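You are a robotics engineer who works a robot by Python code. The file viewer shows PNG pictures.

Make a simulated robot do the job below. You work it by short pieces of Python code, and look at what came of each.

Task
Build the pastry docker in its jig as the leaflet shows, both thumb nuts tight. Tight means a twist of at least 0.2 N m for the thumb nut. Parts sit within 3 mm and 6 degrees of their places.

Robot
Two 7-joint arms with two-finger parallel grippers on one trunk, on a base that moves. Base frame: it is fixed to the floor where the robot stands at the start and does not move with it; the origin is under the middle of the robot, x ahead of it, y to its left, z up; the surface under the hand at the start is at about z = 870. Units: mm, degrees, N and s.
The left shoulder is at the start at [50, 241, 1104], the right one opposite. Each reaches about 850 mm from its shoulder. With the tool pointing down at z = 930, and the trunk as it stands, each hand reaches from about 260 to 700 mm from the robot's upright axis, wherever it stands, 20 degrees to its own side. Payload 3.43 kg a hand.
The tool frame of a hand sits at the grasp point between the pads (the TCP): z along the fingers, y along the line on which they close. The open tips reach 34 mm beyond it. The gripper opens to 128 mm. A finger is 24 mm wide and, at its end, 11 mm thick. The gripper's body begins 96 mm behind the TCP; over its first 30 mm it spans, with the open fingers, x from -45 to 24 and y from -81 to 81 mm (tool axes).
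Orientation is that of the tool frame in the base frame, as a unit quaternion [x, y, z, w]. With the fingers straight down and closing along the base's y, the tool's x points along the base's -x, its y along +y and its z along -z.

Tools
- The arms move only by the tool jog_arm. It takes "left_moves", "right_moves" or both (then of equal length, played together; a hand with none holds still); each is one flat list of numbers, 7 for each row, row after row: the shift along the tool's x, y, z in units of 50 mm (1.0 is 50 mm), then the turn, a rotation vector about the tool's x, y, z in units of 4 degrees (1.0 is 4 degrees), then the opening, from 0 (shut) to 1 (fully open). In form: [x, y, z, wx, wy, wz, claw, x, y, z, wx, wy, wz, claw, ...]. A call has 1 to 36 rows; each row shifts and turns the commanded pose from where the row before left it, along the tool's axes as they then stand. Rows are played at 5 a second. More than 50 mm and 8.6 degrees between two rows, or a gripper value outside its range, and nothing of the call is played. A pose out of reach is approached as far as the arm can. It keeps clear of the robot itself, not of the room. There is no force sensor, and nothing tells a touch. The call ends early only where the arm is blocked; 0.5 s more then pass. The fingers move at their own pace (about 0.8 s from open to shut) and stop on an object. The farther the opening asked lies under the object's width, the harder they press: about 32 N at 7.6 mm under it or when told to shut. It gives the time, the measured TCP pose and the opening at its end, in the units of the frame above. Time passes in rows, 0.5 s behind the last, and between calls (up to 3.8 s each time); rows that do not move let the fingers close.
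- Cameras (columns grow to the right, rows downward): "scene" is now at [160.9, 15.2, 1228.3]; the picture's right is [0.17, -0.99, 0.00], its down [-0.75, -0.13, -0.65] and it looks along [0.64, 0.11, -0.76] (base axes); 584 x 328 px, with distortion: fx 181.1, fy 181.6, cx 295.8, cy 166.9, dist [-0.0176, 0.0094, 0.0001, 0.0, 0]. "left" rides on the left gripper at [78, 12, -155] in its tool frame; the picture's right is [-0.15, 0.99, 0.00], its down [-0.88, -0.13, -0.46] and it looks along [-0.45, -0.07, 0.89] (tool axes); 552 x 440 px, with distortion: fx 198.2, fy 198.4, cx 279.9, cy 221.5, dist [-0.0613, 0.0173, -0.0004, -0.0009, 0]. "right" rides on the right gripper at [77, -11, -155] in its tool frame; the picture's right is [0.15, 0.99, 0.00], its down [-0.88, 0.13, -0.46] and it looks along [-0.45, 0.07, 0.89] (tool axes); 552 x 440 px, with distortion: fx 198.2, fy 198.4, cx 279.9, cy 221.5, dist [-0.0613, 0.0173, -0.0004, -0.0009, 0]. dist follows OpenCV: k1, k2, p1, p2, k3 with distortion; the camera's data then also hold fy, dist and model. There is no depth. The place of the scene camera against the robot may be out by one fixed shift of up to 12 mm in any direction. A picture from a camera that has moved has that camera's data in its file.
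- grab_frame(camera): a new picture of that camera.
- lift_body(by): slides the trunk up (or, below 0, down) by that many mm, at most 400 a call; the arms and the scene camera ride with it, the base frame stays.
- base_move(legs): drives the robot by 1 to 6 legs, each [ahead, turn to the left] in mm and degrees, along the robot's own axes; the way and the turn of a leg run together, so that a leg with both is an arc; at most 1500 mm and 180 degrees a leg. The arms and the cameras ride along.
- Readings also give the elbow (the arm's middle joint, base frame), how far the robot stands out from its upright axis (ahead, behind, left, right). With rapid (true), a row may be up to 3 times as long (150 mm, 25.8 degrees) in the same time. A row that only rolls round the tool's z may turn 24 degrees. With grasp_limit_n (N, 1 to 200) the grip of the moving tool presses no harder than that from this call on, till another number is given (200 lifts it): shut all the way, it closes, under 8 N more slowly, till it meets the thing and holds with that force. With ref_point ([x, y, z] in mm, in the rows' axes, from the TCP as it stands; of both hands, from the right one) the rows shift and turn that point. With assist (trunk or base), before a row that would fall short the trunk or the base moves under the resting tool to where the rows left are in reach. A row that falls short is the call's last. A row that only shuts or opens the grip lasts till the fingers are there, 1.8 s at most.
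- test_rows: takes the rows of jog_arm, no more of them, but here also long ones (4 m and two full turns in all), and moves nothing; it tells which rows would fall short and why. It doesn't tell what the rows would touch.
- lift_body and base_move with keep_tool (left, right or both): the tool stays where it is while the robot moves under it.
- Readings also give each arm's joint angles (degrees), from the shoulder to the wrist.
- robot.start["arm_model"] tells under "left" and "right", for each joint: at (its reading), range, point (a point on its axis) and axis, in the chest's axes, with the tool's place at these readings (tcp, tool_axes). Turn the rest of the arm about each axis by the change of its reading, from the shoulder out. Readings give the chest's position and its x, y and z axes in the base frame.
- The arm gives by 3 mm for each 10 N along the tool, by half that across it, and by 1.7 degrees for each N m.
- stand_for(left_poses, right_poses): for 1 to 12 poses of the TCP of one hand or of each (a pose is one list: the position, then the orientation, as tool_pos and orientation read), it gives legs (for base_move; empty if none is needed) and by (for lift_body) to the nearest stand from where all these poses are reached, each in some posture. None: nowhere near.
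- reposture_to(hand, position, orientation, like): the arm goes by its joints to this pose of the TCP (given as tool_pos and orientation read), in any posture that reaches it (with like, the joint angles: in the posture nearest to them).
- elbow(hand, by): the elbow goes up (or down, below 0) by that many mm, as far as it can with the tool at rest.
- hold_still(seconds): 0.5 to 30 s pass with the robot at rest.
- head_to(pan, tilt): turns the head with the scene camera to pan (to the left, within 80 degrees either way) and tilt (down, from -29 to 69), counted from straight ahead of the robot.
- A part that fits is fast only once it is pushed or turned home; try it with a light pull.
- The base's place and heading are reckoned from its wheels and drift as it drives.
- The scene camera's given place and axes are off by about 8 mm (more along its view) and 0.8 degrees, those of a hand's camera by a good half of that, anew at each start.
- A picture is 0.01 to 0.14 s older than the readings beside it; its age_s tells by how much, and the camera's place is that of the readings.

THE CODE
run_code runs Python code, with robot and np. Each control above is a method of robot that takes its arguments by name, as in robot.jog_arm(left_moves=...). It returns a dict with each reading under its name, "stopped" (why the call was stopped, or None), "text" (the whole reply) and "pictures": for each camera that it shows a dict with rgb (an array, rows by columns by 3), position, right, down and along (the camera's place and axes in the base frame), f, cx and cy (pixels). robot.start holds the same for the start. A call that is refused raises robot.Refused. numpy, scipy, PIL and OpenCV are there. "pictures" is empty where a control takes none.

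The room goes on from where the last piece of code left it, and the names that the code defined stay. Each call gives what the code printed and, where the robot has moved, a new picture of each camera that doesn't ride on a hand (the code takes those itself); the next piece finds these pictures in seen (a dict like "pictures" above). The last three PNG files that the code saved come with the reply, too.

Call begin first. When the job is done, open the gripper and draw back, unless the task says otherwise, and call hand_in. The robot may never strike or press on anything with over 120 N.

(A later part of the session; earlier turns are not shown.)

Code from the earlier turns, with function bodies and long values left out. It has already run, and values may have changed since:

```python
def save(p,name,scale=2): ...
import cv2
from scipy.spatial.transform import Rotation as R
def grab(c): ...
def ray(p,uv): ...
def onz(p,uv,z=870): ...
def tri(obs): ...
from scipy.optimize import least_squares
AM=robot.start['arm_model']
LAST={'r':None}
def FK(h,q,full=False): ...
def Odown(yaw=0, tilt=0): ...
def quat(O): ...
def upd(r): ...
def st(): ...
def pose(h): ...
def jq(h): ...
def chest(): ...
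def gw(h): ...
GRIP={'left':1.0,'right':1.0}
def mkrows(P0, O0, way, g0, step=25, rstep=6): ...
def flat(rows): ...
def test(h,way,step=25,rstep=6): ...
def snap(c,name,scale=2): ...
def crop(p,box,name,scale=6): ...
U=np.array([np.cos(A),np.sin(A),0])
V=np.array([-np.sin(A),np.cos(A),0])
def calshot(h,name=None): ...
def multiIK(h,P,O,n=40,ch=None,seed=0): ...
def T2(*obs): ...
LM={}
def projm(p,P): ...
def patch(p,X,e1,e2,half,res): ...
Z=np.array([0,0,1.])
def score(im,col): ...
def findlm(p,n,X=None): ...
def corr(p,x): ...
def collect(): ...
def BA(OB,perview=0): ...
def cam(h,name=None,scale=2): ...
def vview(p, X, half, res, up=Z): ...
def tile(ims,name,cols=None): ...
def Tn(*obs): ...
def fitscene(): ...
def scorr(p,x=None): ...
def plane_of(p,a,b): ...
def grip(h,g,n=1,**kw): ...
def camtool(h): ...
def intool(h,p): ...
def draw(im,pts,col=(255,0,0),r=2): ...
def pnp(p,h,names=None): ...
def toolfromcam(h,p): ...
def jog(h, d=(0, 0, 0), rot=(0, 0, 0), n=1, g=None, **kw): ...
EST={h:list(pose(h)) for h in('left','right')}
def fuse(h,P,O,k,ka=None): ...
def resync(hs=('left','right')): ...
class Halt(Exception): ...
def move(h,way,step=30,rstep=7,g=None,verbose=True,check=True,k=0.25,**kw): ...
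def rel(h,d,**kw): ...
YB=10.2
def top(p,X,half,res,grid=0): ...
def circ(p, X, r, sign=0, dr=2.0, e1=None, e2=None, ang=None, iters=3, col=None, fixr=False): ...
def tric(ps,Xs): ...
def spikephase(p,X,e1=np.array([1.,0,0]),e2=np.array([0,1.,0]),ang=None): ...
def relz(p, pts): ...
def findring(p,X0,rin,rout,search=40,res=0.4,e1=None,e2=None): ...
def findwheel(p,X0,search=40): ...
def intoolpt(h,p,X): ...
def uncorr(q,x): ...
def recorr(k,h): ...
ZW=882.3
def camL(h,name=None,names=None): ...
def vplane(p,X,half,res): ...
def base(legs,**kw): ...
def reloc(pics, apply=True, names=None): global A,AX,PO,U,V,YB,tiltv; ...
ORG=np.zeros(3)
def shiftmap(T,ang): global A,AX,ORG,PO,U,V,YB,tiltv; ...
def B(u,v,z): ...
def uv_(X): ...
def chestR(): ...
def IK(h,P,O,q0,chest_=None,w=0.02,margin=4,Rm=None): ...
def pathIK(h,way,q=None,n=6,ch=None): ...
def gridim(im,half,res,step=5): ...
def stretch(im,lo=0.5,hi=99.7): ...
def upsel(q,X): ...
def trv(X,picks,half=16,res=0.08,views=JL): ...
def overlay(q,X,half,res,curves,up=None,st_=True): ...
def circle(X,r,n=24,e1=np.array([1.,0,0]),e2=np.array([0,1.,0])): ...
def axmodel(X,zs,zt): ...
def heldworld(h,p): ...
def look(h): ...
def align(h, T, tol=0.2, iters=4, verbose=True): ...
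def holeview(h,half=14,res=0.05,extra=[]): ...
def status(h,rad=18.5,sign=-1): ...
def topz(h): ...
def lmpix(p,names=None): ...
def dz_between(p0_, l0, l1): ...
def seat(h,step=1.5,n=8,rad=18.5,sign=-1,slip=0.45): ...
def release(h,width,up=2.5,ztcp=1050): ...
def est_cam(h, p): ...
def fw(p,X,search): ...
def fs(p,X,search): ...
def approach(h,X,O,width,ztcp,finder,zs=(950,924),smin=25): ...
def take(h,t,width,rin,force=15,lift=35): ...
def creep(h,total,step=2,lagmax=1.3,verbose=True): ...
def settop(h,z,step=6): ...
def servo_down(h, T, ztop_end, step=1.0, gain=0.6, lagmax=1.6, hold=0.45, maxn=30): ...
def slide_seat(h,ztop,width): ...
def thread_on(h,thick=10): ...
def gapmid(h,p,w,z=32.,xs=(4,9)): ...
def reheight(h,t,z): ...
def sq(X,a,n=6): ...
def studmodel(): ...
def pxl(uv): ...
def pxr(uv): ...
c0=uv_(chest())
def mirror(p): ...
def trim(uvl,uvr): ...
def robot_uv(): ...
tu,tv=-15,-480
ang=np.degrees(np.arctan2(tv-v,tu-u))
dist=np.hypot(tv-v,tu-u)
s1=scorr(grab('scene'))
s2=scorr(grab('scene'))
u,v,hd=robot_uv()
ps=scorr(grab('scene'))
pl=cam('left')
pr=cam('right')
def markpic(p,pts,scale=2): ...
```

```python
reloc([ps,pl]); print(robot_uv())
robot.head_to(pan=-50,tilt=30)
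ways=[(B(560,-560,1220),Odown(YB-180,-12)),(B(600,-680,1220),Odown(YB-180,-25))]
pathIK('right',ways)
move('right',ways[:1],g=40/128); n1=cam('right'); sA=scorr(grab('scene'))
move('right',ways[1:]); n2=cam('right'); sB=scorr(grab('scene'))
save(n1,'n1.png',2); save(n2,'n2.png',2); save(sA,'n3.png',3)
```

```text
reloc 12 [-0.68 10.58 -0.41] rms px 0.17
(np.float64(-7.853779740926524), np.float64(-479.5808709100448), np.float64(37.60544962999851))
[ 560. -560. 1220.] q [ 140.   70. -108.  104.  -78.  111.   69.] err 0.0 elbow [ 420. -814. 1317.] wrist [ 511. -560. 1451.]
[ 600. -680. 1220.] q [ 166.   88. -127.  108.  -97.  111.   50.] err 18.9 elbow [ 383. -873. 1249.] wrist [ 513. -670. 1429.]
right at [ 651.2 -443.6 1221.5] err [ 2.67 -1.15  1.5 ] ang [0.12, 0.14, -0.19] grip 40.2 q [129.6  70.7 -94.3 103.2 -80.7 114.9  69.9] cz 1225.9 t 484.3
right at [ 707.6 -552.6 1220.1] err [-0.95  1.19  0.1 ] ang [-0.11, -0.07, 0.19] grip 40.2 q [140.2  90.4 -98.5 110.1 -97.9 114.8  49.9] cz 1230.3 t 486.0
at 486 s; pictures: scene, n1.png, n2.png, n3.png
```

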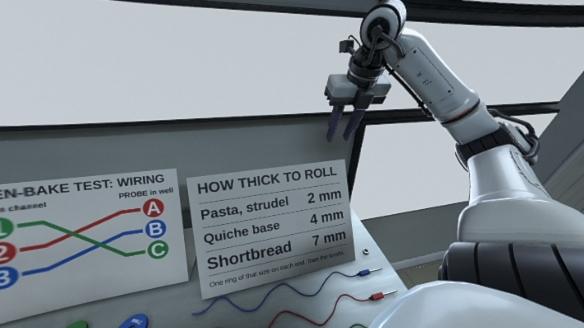

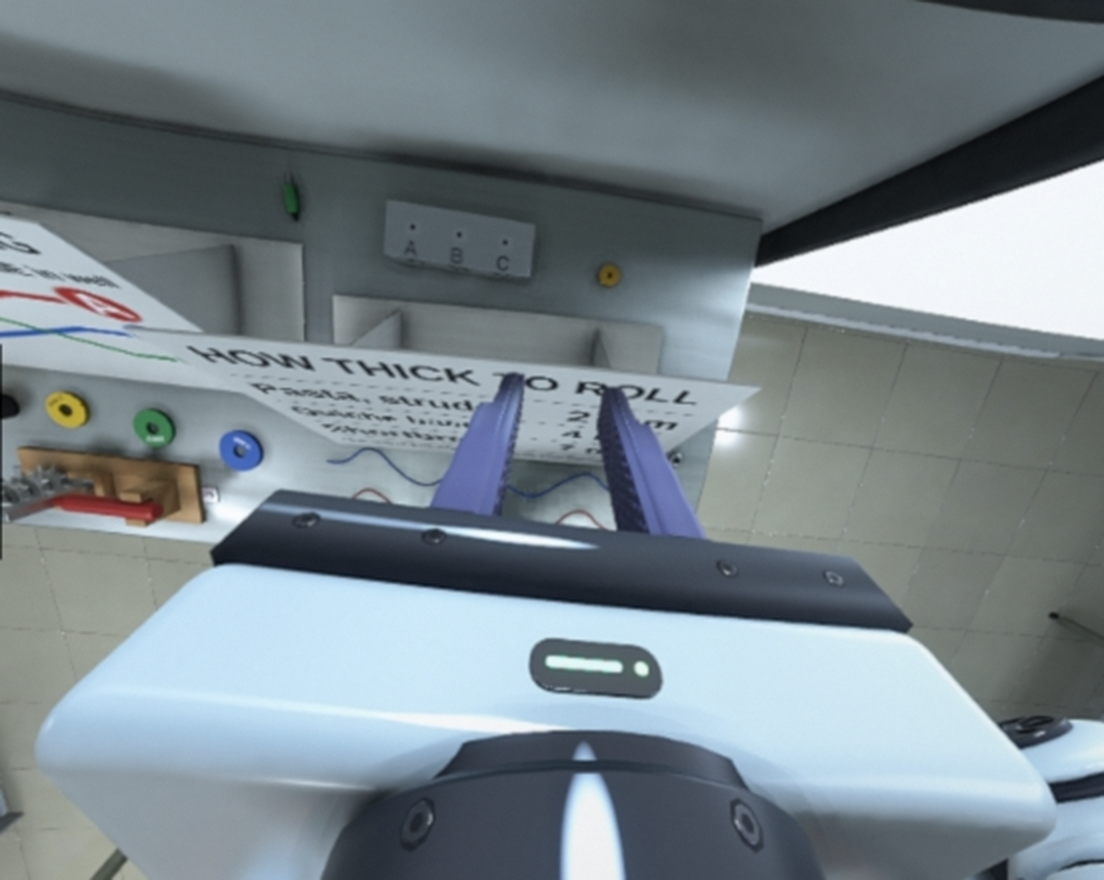

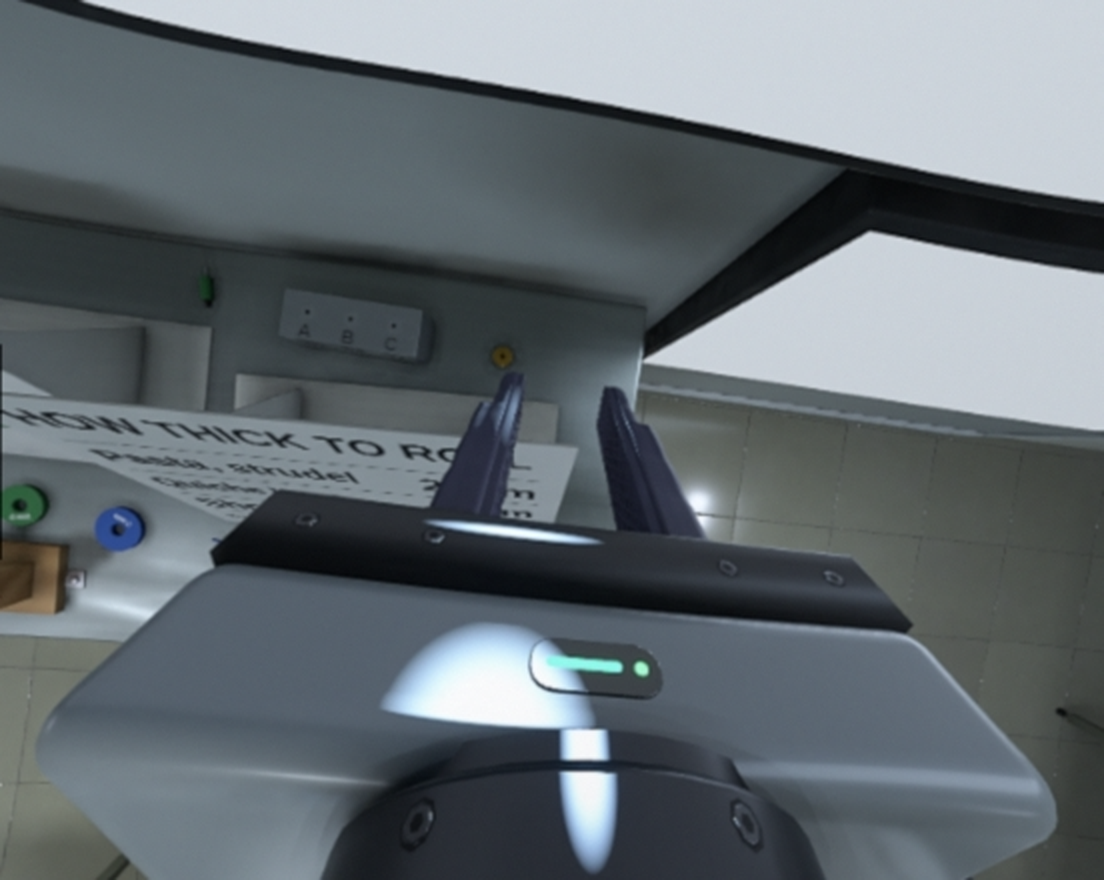

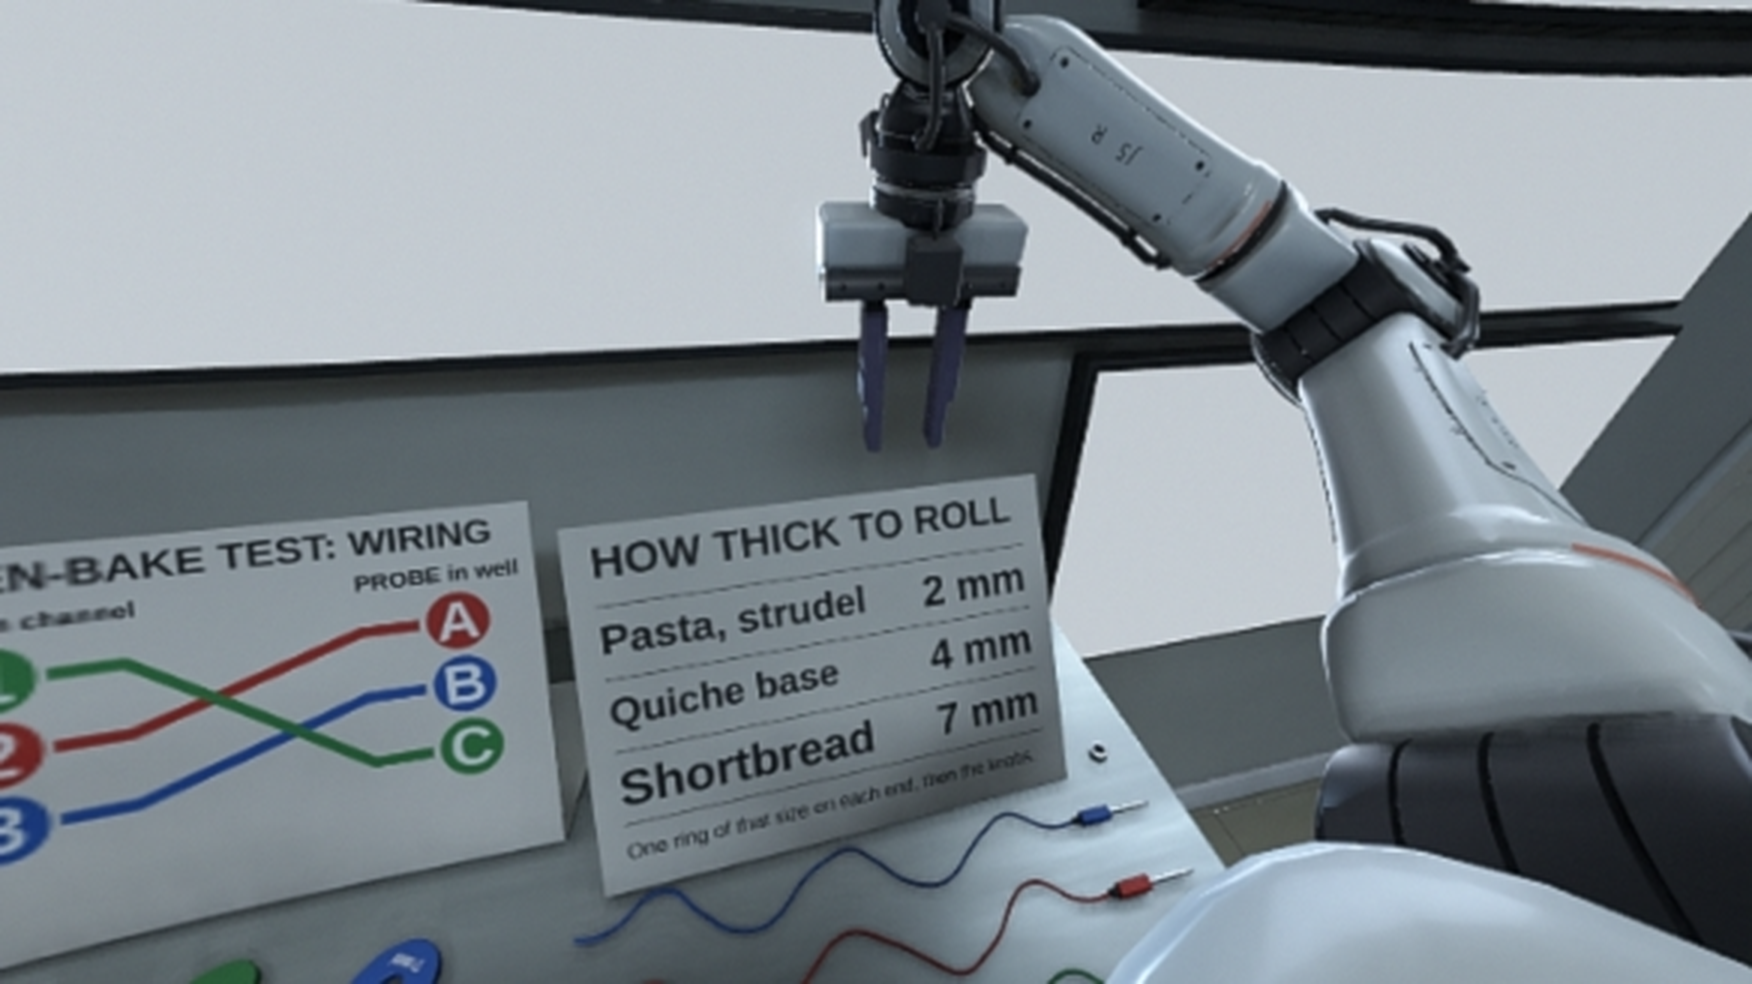

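```python
TR=Tn((n1,2,(762,387)),(n2,2,(579,447)),(sA,3,(1034,473))); print('TR',TR[1:])
TL=Tn((n1,2,(125,326)),(sA,3,(558,529))); print('TL',TL[1:])
print('nut',Tn((n1,2,(609,274)),(n2,2,(502,355)))[1:],uv_(onz(n1,(np.array((609,274))+.5)/2-.5,882)),uv_(onz(n2,(np.array((502,355))+.5)/2-.5,882)))
print('corner',Tn((n1,2,(762,219)),(n2,2,(644,307)))[1:])
print('foot R',Tn((n1,2,(662,325)),(n2,2,(558,404)))[1:])
print('block top BR',Tn((n1,2,(535,223)),(n2,2,(424,308)))[1:],'FR',Tn((n1,2,(530,277)),(n2,2,(416,360)))[1:])
print('gusset foot',uv_(onz(n1,(np.array((597,328))+.5)/2-.5,876)))
print('lower window inner corner',Tn((n2,2,(872,229)),(sA,3,(1097,372)))[1:],'outer',Tn((n2,2,(848,170)),(sA,3,(1075,353)))[1:])
for name,la,lb in [('frame low edge',((200,47),(820,162)),((30,392),(1000,349))),('glass edge',((200,33),(820,150)),((30,374),(1000,335)))]:
    n_1,d_1=plane_of(n2,*[(np.array(x)+.5)/2-.5 for x in la]); n_2,d_2=plane_of(sA,*[(np.array(x)+.5)/3-.5 for x in lb])
    for v in(-500,-750): X=np.linalg.solve(np.array([n_1,n_2,V]),[d_1,d_2,v+ORG@V]); print(name,uv_(X))
print('back edge',[uv_(onz(n1,(np.array(x)+.5)/2-.5,872)) for x in [(500,178),(700,210)]])
```

```text
TR (array([ 588.22, -698.02, 1136.94]), [0.26, 0.62, 0.39])
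TL (array([ 569.95, -278.67, 1135.65]), [0.05, 0.05])
nut (array([ 682.03, -614.4 ,  880.4 ]), [0.42, 0.42]) [ 682.2  -614.21  882.  ] [ 681.35 -614.56  882.  ]
corner (array([ 775.26, -791.03,  878.34]), [1.04, 1.04])
foot R (array([ 631.97, -696.07,  866.11]), [1.7, 1.7])
block top BR (array([ 716.63, -519.46,  919.36]), [0.14, 0.14]) FR (array([ 655.76, -521.86,  931.17]), [2.57, 2.57])
gusset foot [ 616.8  -610.84  876.  ]
lower window inner corner (array([ 742.33, -846.51, 1183.54]), [1.66, 1.66]) outer (array([ 757.14, -816.4 , 1202.79]), [2.71, 2.71])
frame low edge [ 742.69 -500.   1215.76]
frame low edge [ 748.21 -750.   1214.51]
glass edge [ 733.79 -500.   1233.5 ]
glass edge [ 739.07 -750.   1232.74]
back edge [array([ 770.6 , -469.43,  872.  ]), array([ 774.71, -713.94,  872.  ])]
at 486 s; pictures: none, as the robot has not moved
```

```python
def boxpts(x0,x1,y0,y1,z0,z1,s=8):
    g=np.meshgrid(*[np.linspace(a,b,max(2,int(np.ceil((b-a)/s))+1)) for a,b in((x0,x1),(y0,y1),(z0,z1))]); return np.stack(g,-1).reshape(-1,3)
def handpts(h,w):
    cy=11 if h=='left' else -13
    return {'fingers':boxpts(-12,12,-w/2-17,w/2+17,-96,34),'body':np.r_[boxpts(-25,25,-67,67,-152,-92),boxpts(-46,-24,-19,19,-148,-88)],'cam':np.r_[boxpts(68,105,cy-24,cy+24,-197,-145),boxpts(30,85,-15,15,-197,-160)]}
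def d_rect(P,c0,e1,l1,e2,l2):
    d=P-c0; a=np.clip(d@e1,0,l1); b=np.clip(d@e2,0,l2); return np.linalg.norm(d-a[:,None]*e1-b[:,None]*e2,axis=1)
def d_box(P,lo,hi): return np.linalg.norm(np.maximum(0,np.maximum(np.array(lo)-P,P-np.array(hi))),axis=1)
def signob(TL_,TR_):
    TL_=np.array(TL_,float);TR_=np.array(TR_,float); e1=TR_-TL_; l=np.linalg.norm(e1); e1/=l; n=np.array([-e1[1],e1[0],0]); n*=np.sign(n[0]); dn=-n*0.5-Z*0.866
    def f(P):
        d=d_rect(P,TL_,e1,l,dn,300)-3
        for s_ in(85,l-85):  # gussets, as slabs
            q=P-(TL_+e1*s_); a=q@n; z=q[:,2]; lat=np.abs(q@e1)
            edge=np.maximum(((a-35)*210+(z+260)*62)/219,z+48); d=np.minimum(d,np.where(a>z*0.577,np.hypot(np.maximum(edge,0),lat),1e3))
        return d
    return f
OBS={'thick':signob((570,-278.7,1136),(588.2,-698,1137)),'leaf':signob((574,865,1136),(600.5,446,1136)),'wiring':signob((612,172,1136),(618,-248,1136)),
     'wall':lambda P:(766-0.0135*P[:,1])-P[:,0],'frame':lambda P:d_box(np.c_[P[:,0]+0.0135*P[:,1],P[:,1:]],(727,-3000,1212),(900,830,1600)),'lowwin':lambda P:d_box(P,(738,-3000,500),(900,-810,1215)),'block':lambda P:d_box(P,(650,-525,870),(720,-355,932))}
def uvs(P): P=np.asarray(P)-ORG; return np.c_[P@U,P@V,P[:,2]]
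def clear(h,q,w=40,P=None,O=None,ch=None,Rm=None,top=3):
    ch=chest() if ch is None else ch; Rm=chestR() if Rm is None else Rm
    Pf,Of,pts=FK(h,q,True); Pf=Rm@Pf+ch; Of=Rm@Of; pts=pts@Rm.T+ch
    if P is not None: pts=pts+(P-Pf); Pf,Of=P,O
    parts={k:(v@Of.T+Pf,0) for k,v in handpts(h,w).items()}
    parts['flange']=(np.array([Pf-Of[:,2]*s for s in range(150,206,10)]),35)
    fa=pts[4]-pts[5]; fa/=np.linalg.norm(fa); a6=np.cross(fa,Of[:,2]); a6/=np.linalg.norm(a6)
    parts['wrist']=(np.array([pts[5]+a6*s for s in(-22,0,22)]),36)
    parts['forearm']=(np.array([pts[5]+fa*s for s in range(0,200,8)]),42)
    parts['elbow']=(np.array([pts[5]+fa*s for s in range(200,301,10)]),62)
    out=sorted((float(f(uvs(p)).min()-r),k,n) for k,(p,r) in parts.items() for n,f in OBS.items())
    return [(round(d),k,n) for d,k,n in out[:top]]
def elbowfam(h,P,O,q0,ch=None,Rm=None):
    # postures from the present family, with the elbow raised step by step
    ch=chest() if ch is None else ch; Rm=chestR() if Rm is None else Rm; rg=np.array(AM[h]['range']); lo=rg[:,0]+3; hi=rg[:,1]-3
    q=np.clip(q0,lo+.01,hi-.01); out=[]
    for ez in (1200,1240,1270,1300,1330,1360):
        def f(q):
            p,o,pts=FK(h,q,True); return np.r_[Rm@p+ch-P,R.from_matrix(O.T@Rm@o).as_rotvec()*300,0.02*(pts[3][2]+ch[2]-ez),0.001*(q-q0)]
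        s=least_squares(f,q,bounds=(lo,hi)); q=s.x; out.append((q,np.linalg.norm(s.fun[:6]),uv_(Rm@FK(h,q,True)[2][3]+ch)))
    return out
print('now',clear('right',jq('right'),40,*EST['right']))
for P,O in [(B(682,-614.4,906),Odown(YB-90)),(B(675,-700,935),Odown(YB-90)),(B(640,-830,945),Odown(YB-90))]:
    for q,e,el in elbowfam('right',P,O,np.array([110,70,-110,70,-70,70,-30.])): print(q.round(),round(e,1),el.round(),clear('right',q,40,P,O))
    print()
```

```text
now [(47, 'fingers', 'thick'), (102, 'cam', 'frame'), (112, 'fingers', 'frame')]
[ 75.  71. -86.  74. -92.  79. -49.] 0.0 [ 448. -794. 1200.] [(-16, 'forearm', 'thick'), (18, 'elbow', 'thick'), (23, 'fingers', 'thick')]
[  99.   69. -120.   74.  -81.   70.  -49.] 0.0 [ 455. -785. 1240.] [(0, 'forearm', 'thick'), (23, 'fingers', 'thick'), (25, 'body', 'wall')]
[ 112.   64. -141.   74.  -71.   63.  -51.] 0.0 [ 459. -771. 1270.] [(11, 'forearm', 'thick'), (23, 'fingers', 'thick'), (25, 'body', 'wall')]
[ 114.   63. -144.   74.  -69.   62.  -51.] 0.0 [ 460. -768. 1275.] [(12, 'forearm', 'thick'), (23, 'fingers', 'thick'), (25, 'body', 'wall')]
[ 114.   63. -144.   74.  -69.   62.  -51.] 0.0 [ 460. -768. 1275.] [(12, 'forearm', 'thick'), (23, 'fingers', 'thick'), (25, 'body', 'wall')]
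[ 114.   63. -144.   74.  -69.   62.  -51.] 0.0 [ 460. -768. 1275.] [(12, 'forearm', 'thick'), (23, 'fingers', 'thick'), (25, 'body', 'wall')]

[ 54.  81. -59.  77. -94.  85. -57.] 0.0 [ 413. -844. 1200.] [(18, 'forearm', 'thick'), (29, 'wrist', 'frame'), (32, 'forearm', 'frame')]
[ 108.   81. -122.   77.  -84.   76.  -58.] 0.0 [ 418. -840. 1240.] [(25, 'forearm', 'thick'), (29, 'wrist', 'frame'), (32, 'forearm', 'frame')]
[ 124.   78. -144.   77.  -78.   72.  -58.] 0.0 [ 421. -834. 1260.] [(27, 'forearm', 'thick'), (29, 'wrist', 'frame'), (32, 'forearm', 'frame')]
[ 124.   78. -144.   77.  -78.   72.  -58.] 0.0 [ 421. -834. 1260.] [(27, 'forearm', 'thick'), (29, 'wrist', 'frame'), (32, 'forearm', 'frame')]
[ 124.   78. -144.   77.  -78.   72.  -58.] 0.0 [ 421. -834. 1260.] [(27, 'forearm', 'thick'), (29, 'wrist', 'frame'), (32, 'forearm', 'frame')]
[ 124.   78. -144.   77.  -78.   72.  -58.] 0.0 [ 421. -834. 1260.] [(27, 'forearm', 'thick'), (29, 'wrist', 'frame'), (32, 'forearm', 'frame')]

[ 123.  100. -124.   78.  -95.   87.  -73.] 0.0 [ 348. -900. 1200.] [(28, 'cam', 'thick'), (31, 'body', 'lowwin'), (56, 'wrist', 'lowwin')]
[ 71.  98. -84.  78. -85.  78. -73.] 0.0 [ 353. -898. 1240.] [(28, 'cam', 'thick'), (31, 'body', 'lowwin'), (56, 'wrist', 'lowwin')]
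[ 33. 100. -55.  78. -77.  72. -74.] 0.0 [ 359. -891. 1270.] [(28, 'cam', 'thick'), (31, 'body', 'lowwin'), (56, 'wrist', 'lowwin')]
[ 10. 105. -41.  78. -67.  65. -76.] 0.0 [ 368. -878. 1300.] [(28, 'cam', 'thick'), (31, 'body', 'lowwin'), (56, 'forearm', 'lowwin')]
[ -5. 111. -36.  78. -55.  58. -81.] 0.0 [ 380. -856. 1330.] [(28, 'cam', 'thick'), (31, 'body', 'lowwin'), (56, 'forearm', 'lowwin')]
[-19. 120. -36.  78. -37.  50. -90.] 0.0 [ 398. -819. 1360.] [(28, 'cam', 'thick'), (31, 'body', 'lowwin'), (56, 'forearm', 'lowwin')]
at 486 s; pictures: none, as the robot has not moved
```

```python
def standfr(u,v,hd,z=1228): return B(u,v,z),R.from_euler('z',YB+hd,degrees=True).as_matrix()
def elbowfam(h,P,O,q0,ch=None,Rm=None,ezs=(1260,1300,1340,1380,1420)):
    ch=chest() if ch is None else ch; Rm=chestR() if Rm is None else Rm; rg=np.array(AM[h]['range']); lo=rg[:,0]+3; hi=rg[:,1]-3
    q=np.clip(q0,lo+.01,hi-.01); out=[]
    for ez in ezs:
        def f(q):
            p,o,pts=FK(h,q,True); return np.r_[Rm@p+ch-P,R.from_matrix(O.T@Rm@o).as_rotvec()*300,0.02*(pts[3][2]+ch[2]-ez),0.001*(q-q0)]
        s=least_squares(f,q,bounds=(lo,hi)); q=s.x; out.append((q,np.linalg.norm(s.fun[:6]),uv_(Rm@FK(h,q,True)[2][3]+ch)))
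    return out
for hd in (60,75):
  ch,Rm=standfr(-8,-480,hd); print('heading',hd)
  for P,O in [(B(682,-614.4,906),Odown(YB-90)),(B(660,-614,1000),Odown(YB-90)),(B(645,-614,1200),Odown(YB-90)),(B(640,-830,945),Odown(YB-90))]:
    for q,e,el in elbowfam('right',P,O,np.array([0,115,-20,80,-30,50,-60.]),ch,Rm,(1420,1380,1340,1300)): print(q.round(),round(e,1),el.round(),clear('right',q,40,P,O,ch,Rm,2))
    print()
```

```text
heading 60
[-31. 129. -52.  88.  -0.  35. -97.] 0.0 [ 496. -592. 1377.] [(23, 'fingers', 'thick'), (25, 'body', 'wall')]
[-30. 128. -52.  88.  -3.  35. -95.] 0.0 [ 495. -597. 1377.] [(23, 'fingers', 'thick'), (25, 'body', 'wall')]
[  7. 114. -59.  88. -53.  46. -62.] 0.0 [ 475. -705. 1340.] [(23, 'fingers', 'thick'), (25, 'body', 'wall')]
[ 36. 109. -73.  88. -70.  57. -55.] 0.0 [ 462. -745. 1300.] [(19, 'forearm', 'thick'), (23, 'fingers', 'thick')]

[  5. 131. -58.  96. -39.  49. -69.] 0.0 [ 433. -686. 1420.] [(4, 'body', 'thick'), (29, 'fingers', 'thick')]
[ 24. 125. -61.  96. -57.  59. -58.] 0.0 [ 427. -738. 1380.] [(4, 'body', 'thick'), (28, 'wrist', 'frame')]
[ 40. 120. -65.  96. -68.  68. -53.] 0.0 [ 424. -769. 1340.] [(4, 'body', 'thick'), (26, 'wrist', 'frame')]
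[ 57. 117. -72.  96. -77.  77. -50.] 0.0 [ 422. -787. 1300.] [(4, 'body', 'thick'), (25, 'wrist', 'frame')]

[ 29. 135. -41.  87. -52.  91. -60.] 0.0 [ 377. -749. 1420.] [(23, 'body', 'frame'), (34, 'fingers', 'thick')]
[ 38. 128. -37.  87. -61.  99. -55.] 0.0 [ 394. -770. 1380.] [(23, 'body', 'frame'), (34, 'fingers', 'thick')]
[ 48. 121. -35.  87. -70. 107. -51.] 0.0 [ 412. -779. 1340.] [(23, 'body', 'frame'), (34, 'fingers', 'thick')]
[ 53. 117. -34.  87. -75. 112. -49.] 0.0 [ 423. -779. 1319.] [(23, 'body', 'frame'), (34, 'fingers', 'thick')]

[   5.  123.  -96.   78.   -0.   45. -123.] 0.0 [ 452. -706. 1380.] [(28, 'cam', 'thick'), (31, 'body', 'lowwin')]
[  11.  124.  -97.   78.   -7.   45. -119.] 0.0 [ 443. -720. 1379.] [(28, 'cam', 'thick'), (31, 'body', 'lowwin')]
[  48.  127. -100.   78.  -50.   56.  -94.] 0.0 [ 387. -798. 1340.] [(28, 'cam', 'thick'), (31, 'body', 'lowwin')]
[  65.  129. -100.   78.  -67.   65.  -87.] 0.0 [ 364. -826. 1300.] [(28, 'cam', 'thick'), (31, 'body', 'lowwin')]

heading 75
[   0.  122.  -90.   88.   -0.   35. -105.] 0.0 [ 501. -566. 1377.] [(23, 'fingers', 'thick'), (25, 'body', 'wall')]
[   2.  122.  -91.   88.   -2.   35. -104.] 0.0 [ 500. -569. 1377.] [(23, 'fingers', 'thick'), (25, 'body', 'wall')]
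[  45.  125. -101.   88.  -53.   46.  -70.] 0.0 [ 464. -675. 1340.] [(23, 'fingers', 'thick'), (25, 'body', 'wall')]
[  64.  127. -104.   88.  -70.   57.  -63.] 0.0 [ 446. -713. 1300.] [(16, 'forearm', 'thick'), (23, 'fingers', 'thick')]

[ 28. 138. -90.  96. -38.  49. -78.] 0.0 [ 425. -651. 1420.] [(4, 'body', 'thick'), (29, 'fingers', 'thick')]
[ 46. 138. -90.  96. -57.  59. -67.] 0.0 [ 411. -702. 1380.] [(4, 'body', 'thick'), (29, 'fingers', 'thick')]
[ 59. 138. -89.  96. -68.  68. -62.] 0.0 [ 404. -732. 1340.] [(4, 'body', 'thick'), (29, 'fingers', 'thick')]
[ 71. 138. -89.  96. -77.  77. -59.] 0.0 [ 399. -749. 1300.] [(4, 'body', 'thick'), (28, 'wrist', 'frame')]

[ 56. 144. -58.  86. -64. 101. -63.] 0.0 [ 377. -733. 1370.] [(23, 'body', 'frame'), (34, 'fingers', 'thick')]
[ 56. 144. -58.  86. -64. 101. -63.] 0.0 [ 377. -733. 1370.] [(23, 'body', 'frame'), (34, 'fingers', 'thick')]
[ 63. 140. -55.  86. -70. 107. -60.] 0.0 [ 390. -741. 1340.] [(23, 'body', 'frame'), (34, 'fingers', 'thick')]
[ 69. 138. -53.  86. -75. 112. -58.] 0.0 [ 400. -743. 1319.] [(23, 'body', 'frame'), (34, 'fingers', 'thick')]

[  38.  127. -134.   69.   -0.   50. -130.] 0.0 [ 454. -675. 1359.] [(28, 'cam', 'thick'), (31, 'body', 'lowwin')]
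[  38.  127. -134.   69.   -0.   50. -130.] 0.0 [ 454. -675. 1359.] [(28, 'cam', 'thick'), (31, 'body', 'lowwin')]
[  56.  137. -124.   69.  -36.   55. -110.] 0.0 [ 405. -731. 1340.] [(28, 'cam', 'thick'), (31, 'body', 'lowwin')]
[  70.  143. -114.   69.  -60.   65. -100.] 0.0 [ 372. -765. 1300.] [(28, 'cam', 'thick'), (31, 'body', 'lowwin')]
at 486 s; pictures: none, as the robot has not moved
```

```python
move('right',[(B(500,-600,1220),Odown(YB-170,-15)),(B(420,-560,1160),Odown(YB-130,-5))])
u,v,hd=robot_uv(); base([[0,float(66-hd)]]); print(robot_uv(),uv_(EST['left'][0]),uv_(EST['right'][0]))
robot.head_to(pan=-40,tilt=40); ps=scorr(grab('scene')); pr=cam('right')
reloc([ps],False); 
try: reloc([pr],False)
except Exception as e: print(e)
Pt=B(470,-800,1110); Ot=Odown(YB-90)
fam=elbowfam('right',Pt,Ot,np.array([40,125,-90,110,-40,70,-80.]),ezs=(1480,1440,1400,1360))
for q,e,el in fam: print(q.round(),round(e,1),el.round(),clear('right',q,40))
print(jq('right'))
```

```text
right at [ 509.5 -467.  1160. ] err [-1.11 -0.5   0.  ] ang [-0.03, 0.09, 0.01] grip 40.2 q [ 13.  114.   15.3 131.3 -55.9  90.3  31. ] cz 1229.5 t 491.7
base [77.3, -461.4, 76.5] [438.0, 280.0, 557.0, 595.0] t 493.8
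(np.float64(-5.986629632900768), np.float64(-480.5156171184347), np.float64(66.60544962999852)) [-109.15  -33.71 1200.8 ] [ 405.36 -345.01 1160.67]
reloc 6 [-2.38  0.14  0.19] rms px 0.1
reloc 3 [-0.38 -0.52  0.23] rms px 0.08
[ -20.  144. -126.  106.   40.   65. -169.] 23.2 [ 442. -540. 1460.] [(97, 'fingers', 'thick'), (108, 'body', 'thick'), (140, 'cam', 'thick')]
[ -20.  144. -126.  106.   40.   65. -169.] 23.2 [ 442. -540. 1460.] [(97, 'fingers', 'thick'), (108, 'body', 'thick'), (140, 'cam', 'thick')]
[ -20.  144. -126.  106.   40.   65. -169.] 23.2 [ 442. -540. 1460.] [(97, 'fingers', 'thick'), (108, 'body', 'thick'), (140, 'cam', 'thick')]
[ -20.  144. -126.  106.   40.   65. -169.] 23.2 [ 442. -540. 1460.] [(97, 'fingers', 'thick'), (108, 'body', 'thick'), (140, 'cam', 'thick')]
[ 12.9 114.   15.2 131.2 -55.8  90.3  31. ]
at 495 s; pictures: scene
```

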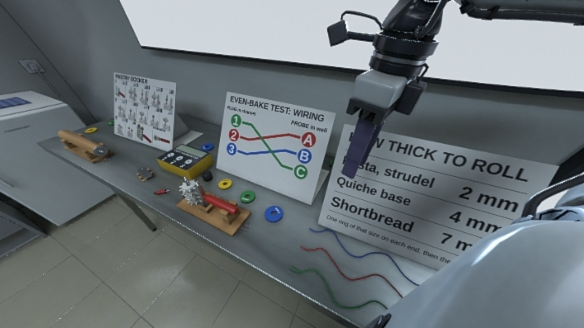

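```python
def plan(h,way,w=40,q=None,n=5,start=None):
    q=jq(h) if q is None else q; P,O=EST[h] if start is None else start
    for P1,O1 in way:
        rv=R.from_matrix(O.T@O1).as_rotvec(); worst=0; cl=[]
        for k in range(1,n+1):
            Pk=P+(P1-P)*k/n; Ok=O@R.from_rotvec(rv*k/n).as_matrix(); q,e,ea=IK(h,Pk,Ok,q,margin=2); worst=max(worst,e); cl.append(clear(h,q,w,Pk,Ok,top=1)[0])
        el=FK(h,q,True)[2][3]@chestR().T+chest()
        print(uv_(P1).round(),'q',q.round(),'err',round(worst,1),'elbow',uv_(el).round(),min(cl)); P,O=P1,O1
    return q
def test(h,way):
    P,O=EST[h]; return robot.test_rows(**{h+'_moves':flat(mkrows(P,O,[(a,b,GRIP[h]) for a,b in way],GRIP[h],1e4,170))})['text']
ON=Odown(YB-90)
tail=[(B(675,-800,940),ON),(B(678,-700,935),ON),(B(682,-614,935),ON),(B(682,-614,906),ON)]
low=[(B(430,-540,1080),ON),(B(440,-700,1000),ON),(B(480,-810,960),ON),(B(640,-830,945),ON)]+tail
high=[(B(520,-560,1200),ON),(B(620,-720,1200),ON),(B(635,-830,1150),ON),(B(640,-830,945),ON)]+tail
for w in (low,high): plan('right',w); print(test('right',w))
```

```text
[ 430. -540. 1080.] q [ 82. 139. -63. 142. -67.  99. -17.] err 14.4 elbow [ 344. -817. 1268.] (50, 'fingers', 'thick')
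[ 440. -700. 1000.] q [102. 145. -88. 128. -91. 113. -40.] err 77.5 elbow [ 318. -825. 1182.] (7, 'fingers', 'thick')
[ 480. -810.  960.] q [   2.  135. -122.  112.   38.   33. -170.] err 83.7 elbow [ 437. -637. 1438.] (5, 'fingers', 'thick')
[ 640. -830.  945.] q [  -8.  118. -111.   75.   34.   51. -147.] err 0.0 elbow [ 497. -632. 1357.] (14, 'cam', 'thick')
[ 675. -800.  940.] q [ -13.  117. -101.   71.   30.   52. -139.] err 0.0 elbow [ 505. -621. 1348.] (0, 'body', 'lowwin')
[ 678. -700.  935.] q [ -24.  126.  -82.   84.   26.   43. -128.] err 0.0 elbow [ 503. -572. 1379.] (5, 'body', 'lowwin')
[ 682. -614.  935.] q [ -32.  133.  -69.   90.   25.   39. -119.] err 0.0 elbow [ 499. -523. 1391.] (23, 'wrist', 'frame')
[ 682. -614.  906.] q [ -35.  129.  -66.   89.   25.   36. -119.] err 0.0 elbow [ 509. -529. 1373.] (23, 'fingers', 'thick')
right hand would fall short: row 1, 2, 3, 4, 5, 6 (row 1: joint 4 at its end (1 is at the shoulder); short by 76.0 mm and 4.0 degrees; another posture of the arm reaches the last pose; with assist the robot looks for a place from which the rows are in reach)
[ 520. -560. 1200.] q [ 70. 134. -41. 117. -60. 112. -28.] err 0.0 elbow [ 374. -793. 1315.] (35, 'fingers', 'thick')
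[ 620. -720. 1200.] q [ 70. 138. -54.  85. -76. 113. -69.] err 0.0 elbow [ 357. -802. 1315.] (26, 'fingers', 'thick')
[ 635. -830. 1150.] q [ 75. 139. -66.  69. -85. 107. -90.] err 0.0 elbow [ 349. -811. 1294.] (34, 'fingers', 'thick')
[ 640. -830.  945.] q [ 96. 140. -97.  75. -94.  86. -88.] err 0.0 elbow [ 340. -820. 1203.] (27, 'cam', 'thick')
[ 675. -800.  940.] q [ 98. 133. -98.  71. -94.  86. -85.] err 0.0 elbow [ 375. -804. 1200.] (0, 'body', 'lowwin')
[ 678. -700.  935.] q [  99.  129. -101.   84.  -95.   85.  -68.] err 0.0 elbow [ 394. -794. 1198.] (5, 'body', 'lowwin')
[ 682. -614.  935.] q [ 100.  122. -104.   90.  -95.   85.  -55.] err 0.0 elbow [ 427. -771. 1200.] (-2, 'forearm', 'thick')
[ 682. -614.  906.] q [ 101.  121. -109.   89.  -96.   80.  -55.] err 0.0 elbow [ 429. -768. 1195.] (-20, 'forearm', 'thick')
every row is in reach
at 495 s; pictures: scene
```

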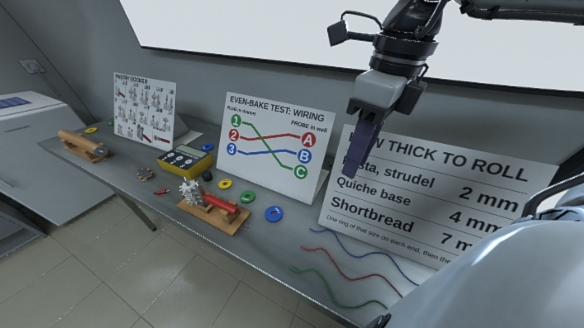

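```python
reloc([ps,pr])
ON=Odown(YB-90)
def go(h,P,O,w=40,**kw):
    move(h,[(P,O)],**kw); print('   uv',uv_(EST[h][0]).round(1),'elbow',uv_(LAST['r'][h+'_elbow']).round(),clear(h,jq(h),w,*EST[h]))
robot.head_to(pan=-70,tilt=30)
for P in [B(520,-560,1215),B(620,-720,1215),B(635,-830,1170),B(640,-830,1050),B(640,-830,950)]: go('right',P,ON,step=20)
r=upd(robot.elbow(hand='right',by=150)); print(uv_(r['right_elbow']),jq('right'),pose('right')[0]-EST['right'][0],chest())
p=cam('right'); save(p,'w.png',2)
```

```text
reloc 9 [-1.6  -0.73  0.3 ] rms px 0.21
right at [ 609.8 -448.7 1215.3] err [-0.75  0.43  0.3 ] ang [0.09, -0.07, 0.03] grip 40.2 q [ 63.4 136.9 -38.2 114.3 -57.3 109.5 -31.6] cz 1229.4 t 499.3
   uv [ 519.8 -559.9 1215.1] elbow [ 360. -790. 1342.] [(48, 'fingers', 'thick'), (147, 'body', 'frame'), (160, 'wrist', 'frame')]
right at [ 737.2 -589.3 1218.6] err [-0.1  -0.41  3.6 ] ang [0.07, 0.09, 0.03] grip 40.2 q [ 64.2 138.7 -52.   81.8 -72.6 111.9 -70.7] cz 1229.1 t 501.7
   uv [ 620.  -720.1 1215.9] elbow [ 354. -795. 1338.] [(43, 'fingers', 'thick'), (49, 'body', 'frame'), (73, 'wrist', 'frame')]
right at [ 770.9 -693.6 1168.4] err [-0.64  0.9  -1.6 ] ang [0.09, -0.07, 0.03] grip 40.2 q [ 69.6 138.9 -64.2  66.1 -80.5 106.9 -91.5] cz 1229.1 t 503.5
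   uv [ 634.9 -829.8 1169.6] elbow [ 349. -804. 1314.] [(36, 'body', 'frame'), (59, 'body', 'lowwin'), (61, 'forearm', 'frame')]
right at [ 773.5 -693.6 1049.1] err [-2.96  0.01 -0.9 ] ang [-0.07, -0.09, 0.03] grip 40.2 q [ 82.4 140.1 -82.   74.8 -85.2  94.4 -88.4] cz 1226.6 t 505.1
   uv [ 639.3 -829.9 1049.8] elbow [ 341. -816. 1260.] [(32, 'body', 'lowwin'), (33, 'body', 'frame'), (57, 'forearm', 'frame')]
right at [ 776.  -693.7  949.3] err [-0.46 -0.09 -0.7 ] ang [0.01, -0.16, 0.03] grip 40.2 q [ 93.7 139.7 -97.4  74.7 -91.4  84.3 -88.4] cz 1231.5 t 506.6
   uv [ 639.9 -830.   949.8] elbow [ 342. -817. 1214.] [(28, 'cam', 'thick'), (31, 'body', 'lowwin'), (57, 'forearm', 'lowwin')]
[ 410.91 -747.01 1361.8 ] [  41.1  129.8 -111.8   75.1  -30.9   50.8 -107.9] [-0.85  0.33 -0.53] [  76.1 -460.8 1229.5]
at 508 s; pictures: scene, w.png
```

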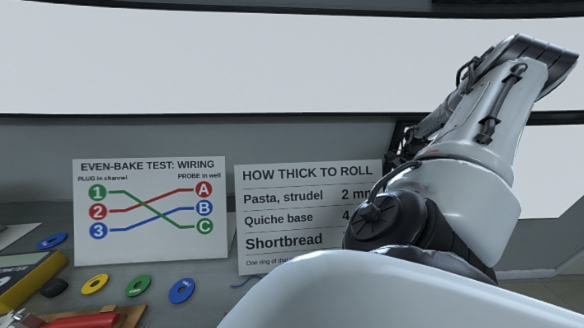

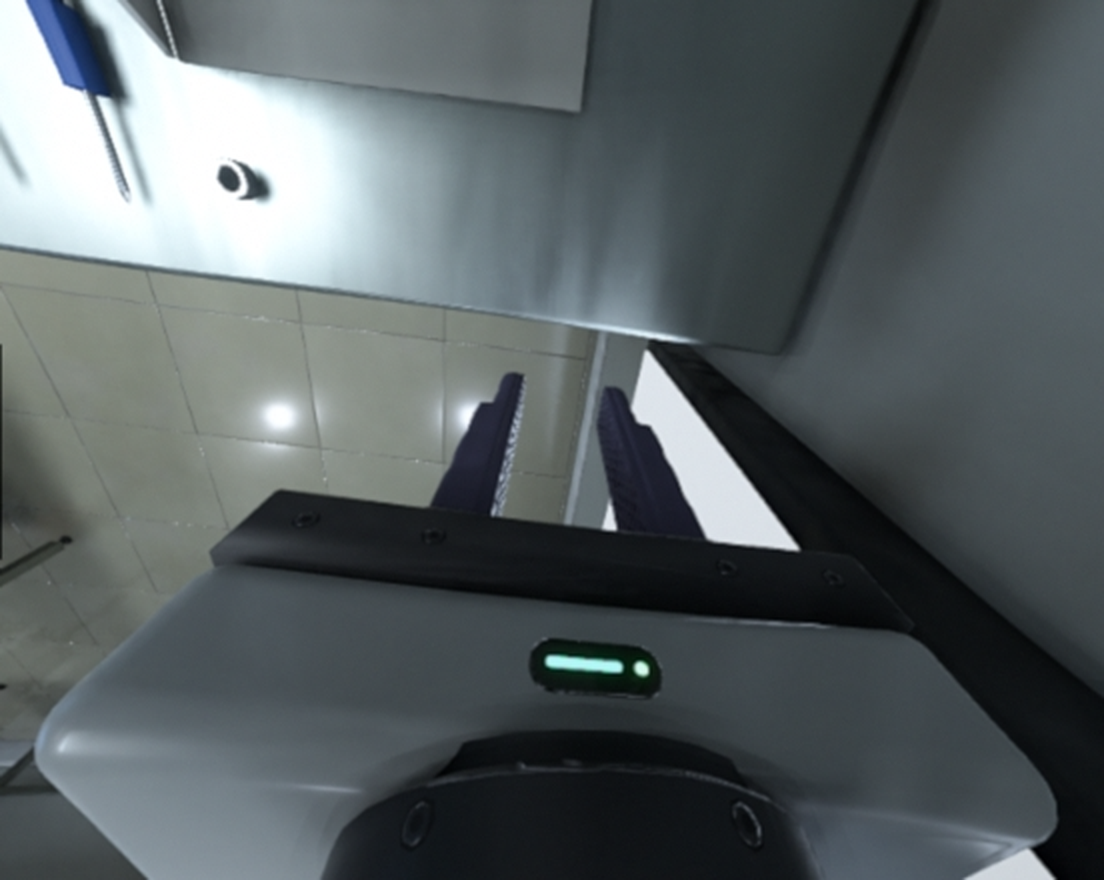

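```python
print('foot corner',uv_(onz(p,(290,55),875)),'table corner',uv_(onz(p,(390,176),872)),'sp4',uv_(onz(p,(116,89),ZW)))
def gosafe(h,P,O,w=40,minc=15,**kw):
    go(h,P,O,w,**kw); c=clear(h,jq(h),w,*EST[h],top=1)[0]
    if c[0]<minc: raise Halt(str(c))
for P in [B(655,-770,937),B(672,-735,935),B(680,-690,932)]: gosafe('right',P,ON,step=12)
p=cam('right'); save(p,'w.png',2)
```

```text
foot corner [ 628.86 -694.66  875.  ] table corner [ 775.13 -793.76  872.  ] sp4 [ 458.85 -748.34  882.3 ]
right at [ 780.9 -631.8  937.2] err [0.3 0.1 0.2] ang [-0.07, -0.09, -0.06] grip 40.2 q [  32.8  126.9 -103.6   81.2  -31.1   46.1  -99.7] cz 1228.0 t 509.9
   uv [ 655.1 -770.   937. ] elbow [ 434. -719. 1364.] [(22, 'body', 'lowwin'), (27, 'cam', 'thick'), (49, 'forearm', 'frame')]
right at [ 790.7 -593.7  934.6] err [-0.44  0.75 -0.4 ] ang [-0.07, -0.09, -0.06] grip 40.2 q [ 28.3 124.5 -97.   81.2 -32.4  46.2 -94.2] cz 1228.0 t 511.0
   uv [ 671.9 -734.8  934.9] elbow [ 444. -705. 1368.] [(35, 'forearm', 'frame'), (37, 'body', 'wall'), (38, 'body', 'thick')]
right at [ 789.4 -548.2  932.9] err [-1.64  0.54  0.9 ] ang [-0.07, -0.09, -0.06] grip 40.2 q [ 22.6 123.5 -88.9  84.7 -34.8  44.6 -86.7] cz 1228.0 t 512.3
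   uv [ 679.6 -689.8  932.2] elbow [ 455. -691. 1368.] [(28, 'body', 'wall'), (30, 'forearm', 'frame'), (35, 'wrist', 'frame')]
at 512 s; pictures: scene, w.png
```

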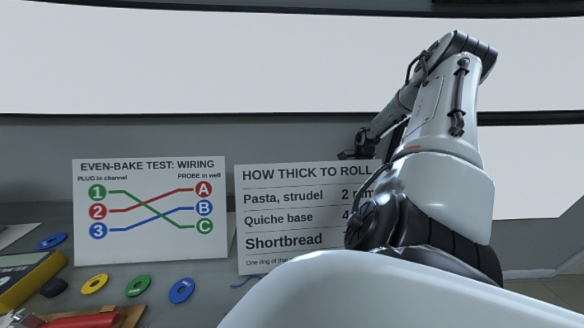

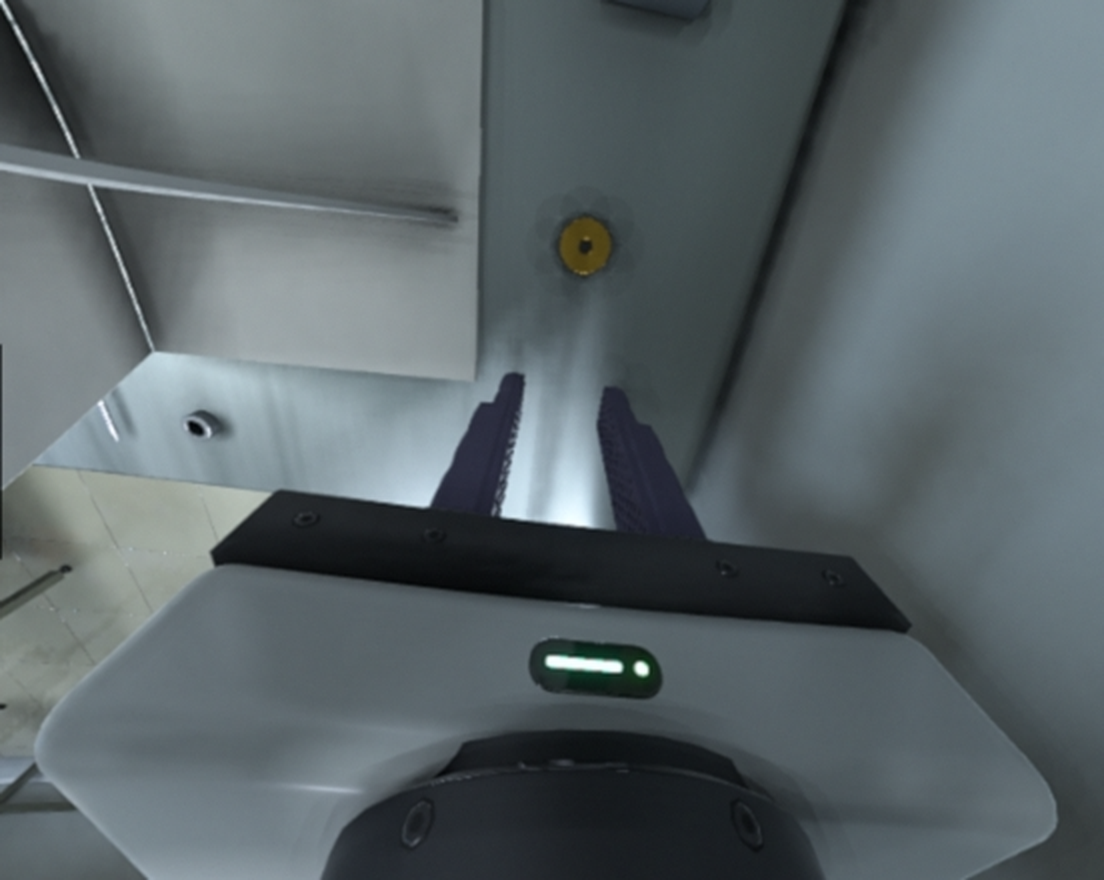

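```python
ZN=881.0
def fn(p,X,search):
    X=np.array([X[0],X[1],ZN]); q=dict(p); rgb=p['rgb'].astype('f4'); y=np.clip((rgb[...,0]+rgb[...,1])/2-rgb[...,2]+60,0,255); q['rgb']=np.repeat(y[...,None],3,2)
    X,s=findring(q,X,3.0,11,search); X,r,e=circ(p,X,2.9,1,dr=1.5); return X,s,r,e
pa=est_cam('right',p); Xa=fn(pa,B(682,-614,ZN),20); print(uv_(Xa[0]),Xa[1:],circ(pa,Xa[0],13,-1,col='Y'))
gosafe('right',np.array([Xa[0][0],Xa[0][1],930]),ON,step=12)
pb=est_cam('right',cam('right')); Xb=fn(pb,Xa[0],20); print(uv_(Xb[0]),Xb[1:],circ(pb,Xb[0],13,-1,col='Y'))
X,e=tric((pa,pb),(Xa[0],Xb[0])); print(uv_(X),e)
tile([stretch(vview(q,X,20,0.06,U)[0]) for q in (pa,pb)],'wz')
```

```text
[ 680.   -614.76  881.  ] (43.44745635986328, np.float64(3.1415474052172043), 0.09873719308874693) (array([ 777.68, -474.55,  881.  ]), np.float64(12.541926838649513), 0.08929876854933631)
right at [ 777.6 -474.8  930.8] err [-0.11 -0.11  0.8 ] ang [-0.15, -0.18, -0.06] grip 40.2 q [ 13.  122.6 -74.7  89.9 -39.7  43.  -73.3] cz 1228.0 t 514.0
   uv [ 680.  -614.8  930.2] elbow [ 469. -666. 1376.] [(27, 'body', 'wall'), (28, 'fingers', 'thick'), (30, 'forearm', 'frame')]
[ 678.58 -615.14  881.  ] (57.164276123046875, np.float64(3.3888261934896), 0.08890984425258802) (array([ 776.21, -474.96,  881.  ]), np.float64(12.275740707737228), 0.09847675706302084)
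[ 679.22 -614.74  882.19] [0.7, 0.7]
at 514 s; pictures: scene, wz.png
```

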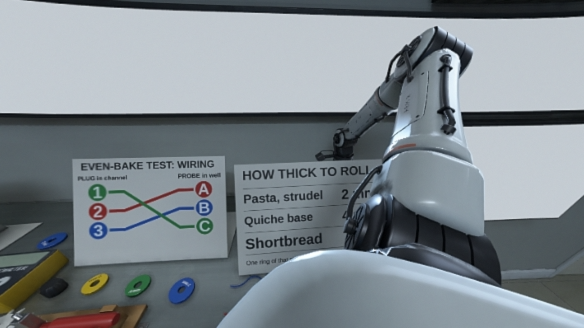

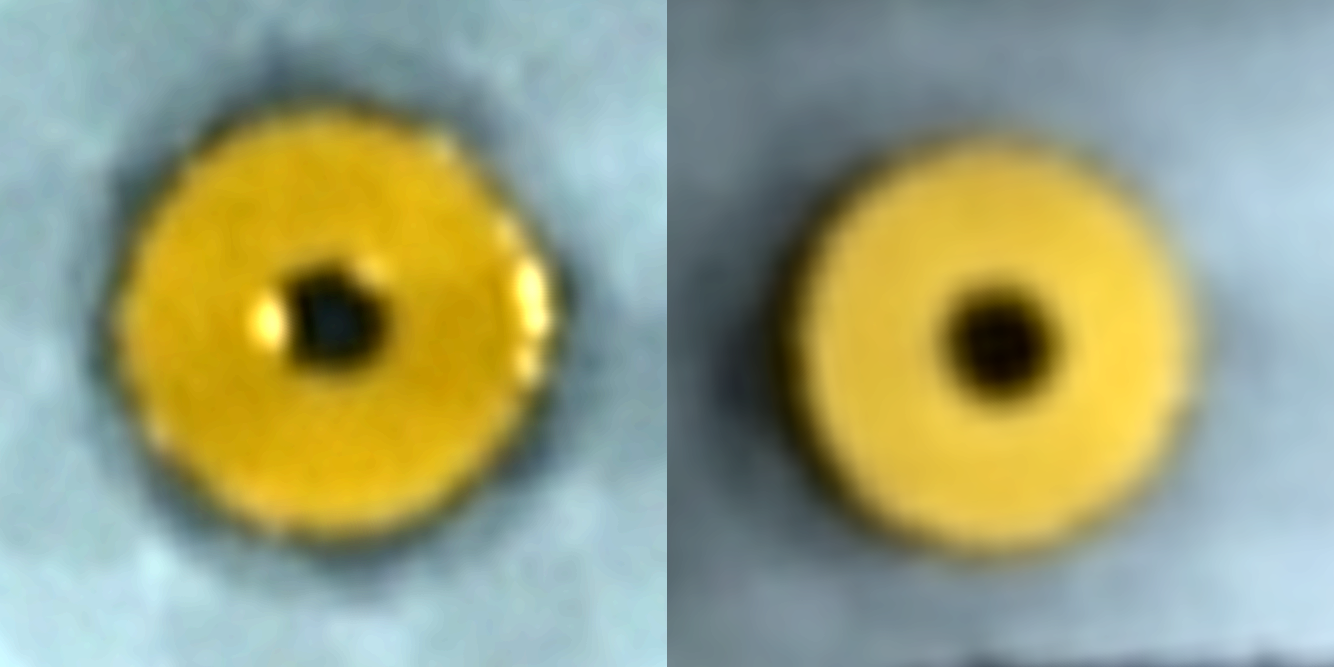

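```python
ZN=882.0
t,p=approach('right',Xb[0],ON,40,906.5,fn,zs=(922,))
print(uv_(LAST['r']['right_elbow']),clear('right',jq('right'),40,*EST['right']))
p=take('right',t,26,3.2,lift=25); save(p,'w.png',2)
print(uv_(LAST['r']['right_elbow']),clear('right',jq('right'),26,*EST['right']))
```

```text
z 922 part [ 678.87 -614.94  882.  ] moved [0.25 0.25] score 56 r 3.4 e 0.01 cam z 922.4 read z 922.4
 z 906.5 part [ 679.05 -614.73  882.  ] moved [0.14 0.23] score 64 r 3.46 e 0.07 cam z 906.8 read z 905.2
 in tool [ 0.2   0.23 24.5 ]
[ 479.04 -662.03 1360.8 ] [(20, 'fingers', 'thick'), (27, 'body', 'thick'), (28, 'body', 'wall')]
 grip 24.5
 held (array([ 0.61,  0.15, 24.5 ]), np.float64(3.5758547917288532), 0.005417593156498212) grip 24.5
[ 470.77 -662.78 1373.8 ] [(28, 'body', 'wall'), (30, 'forearm', 'frame'), (32, 'wrist', 'frame')]
at 518 s; pictures: scene, w.png
```

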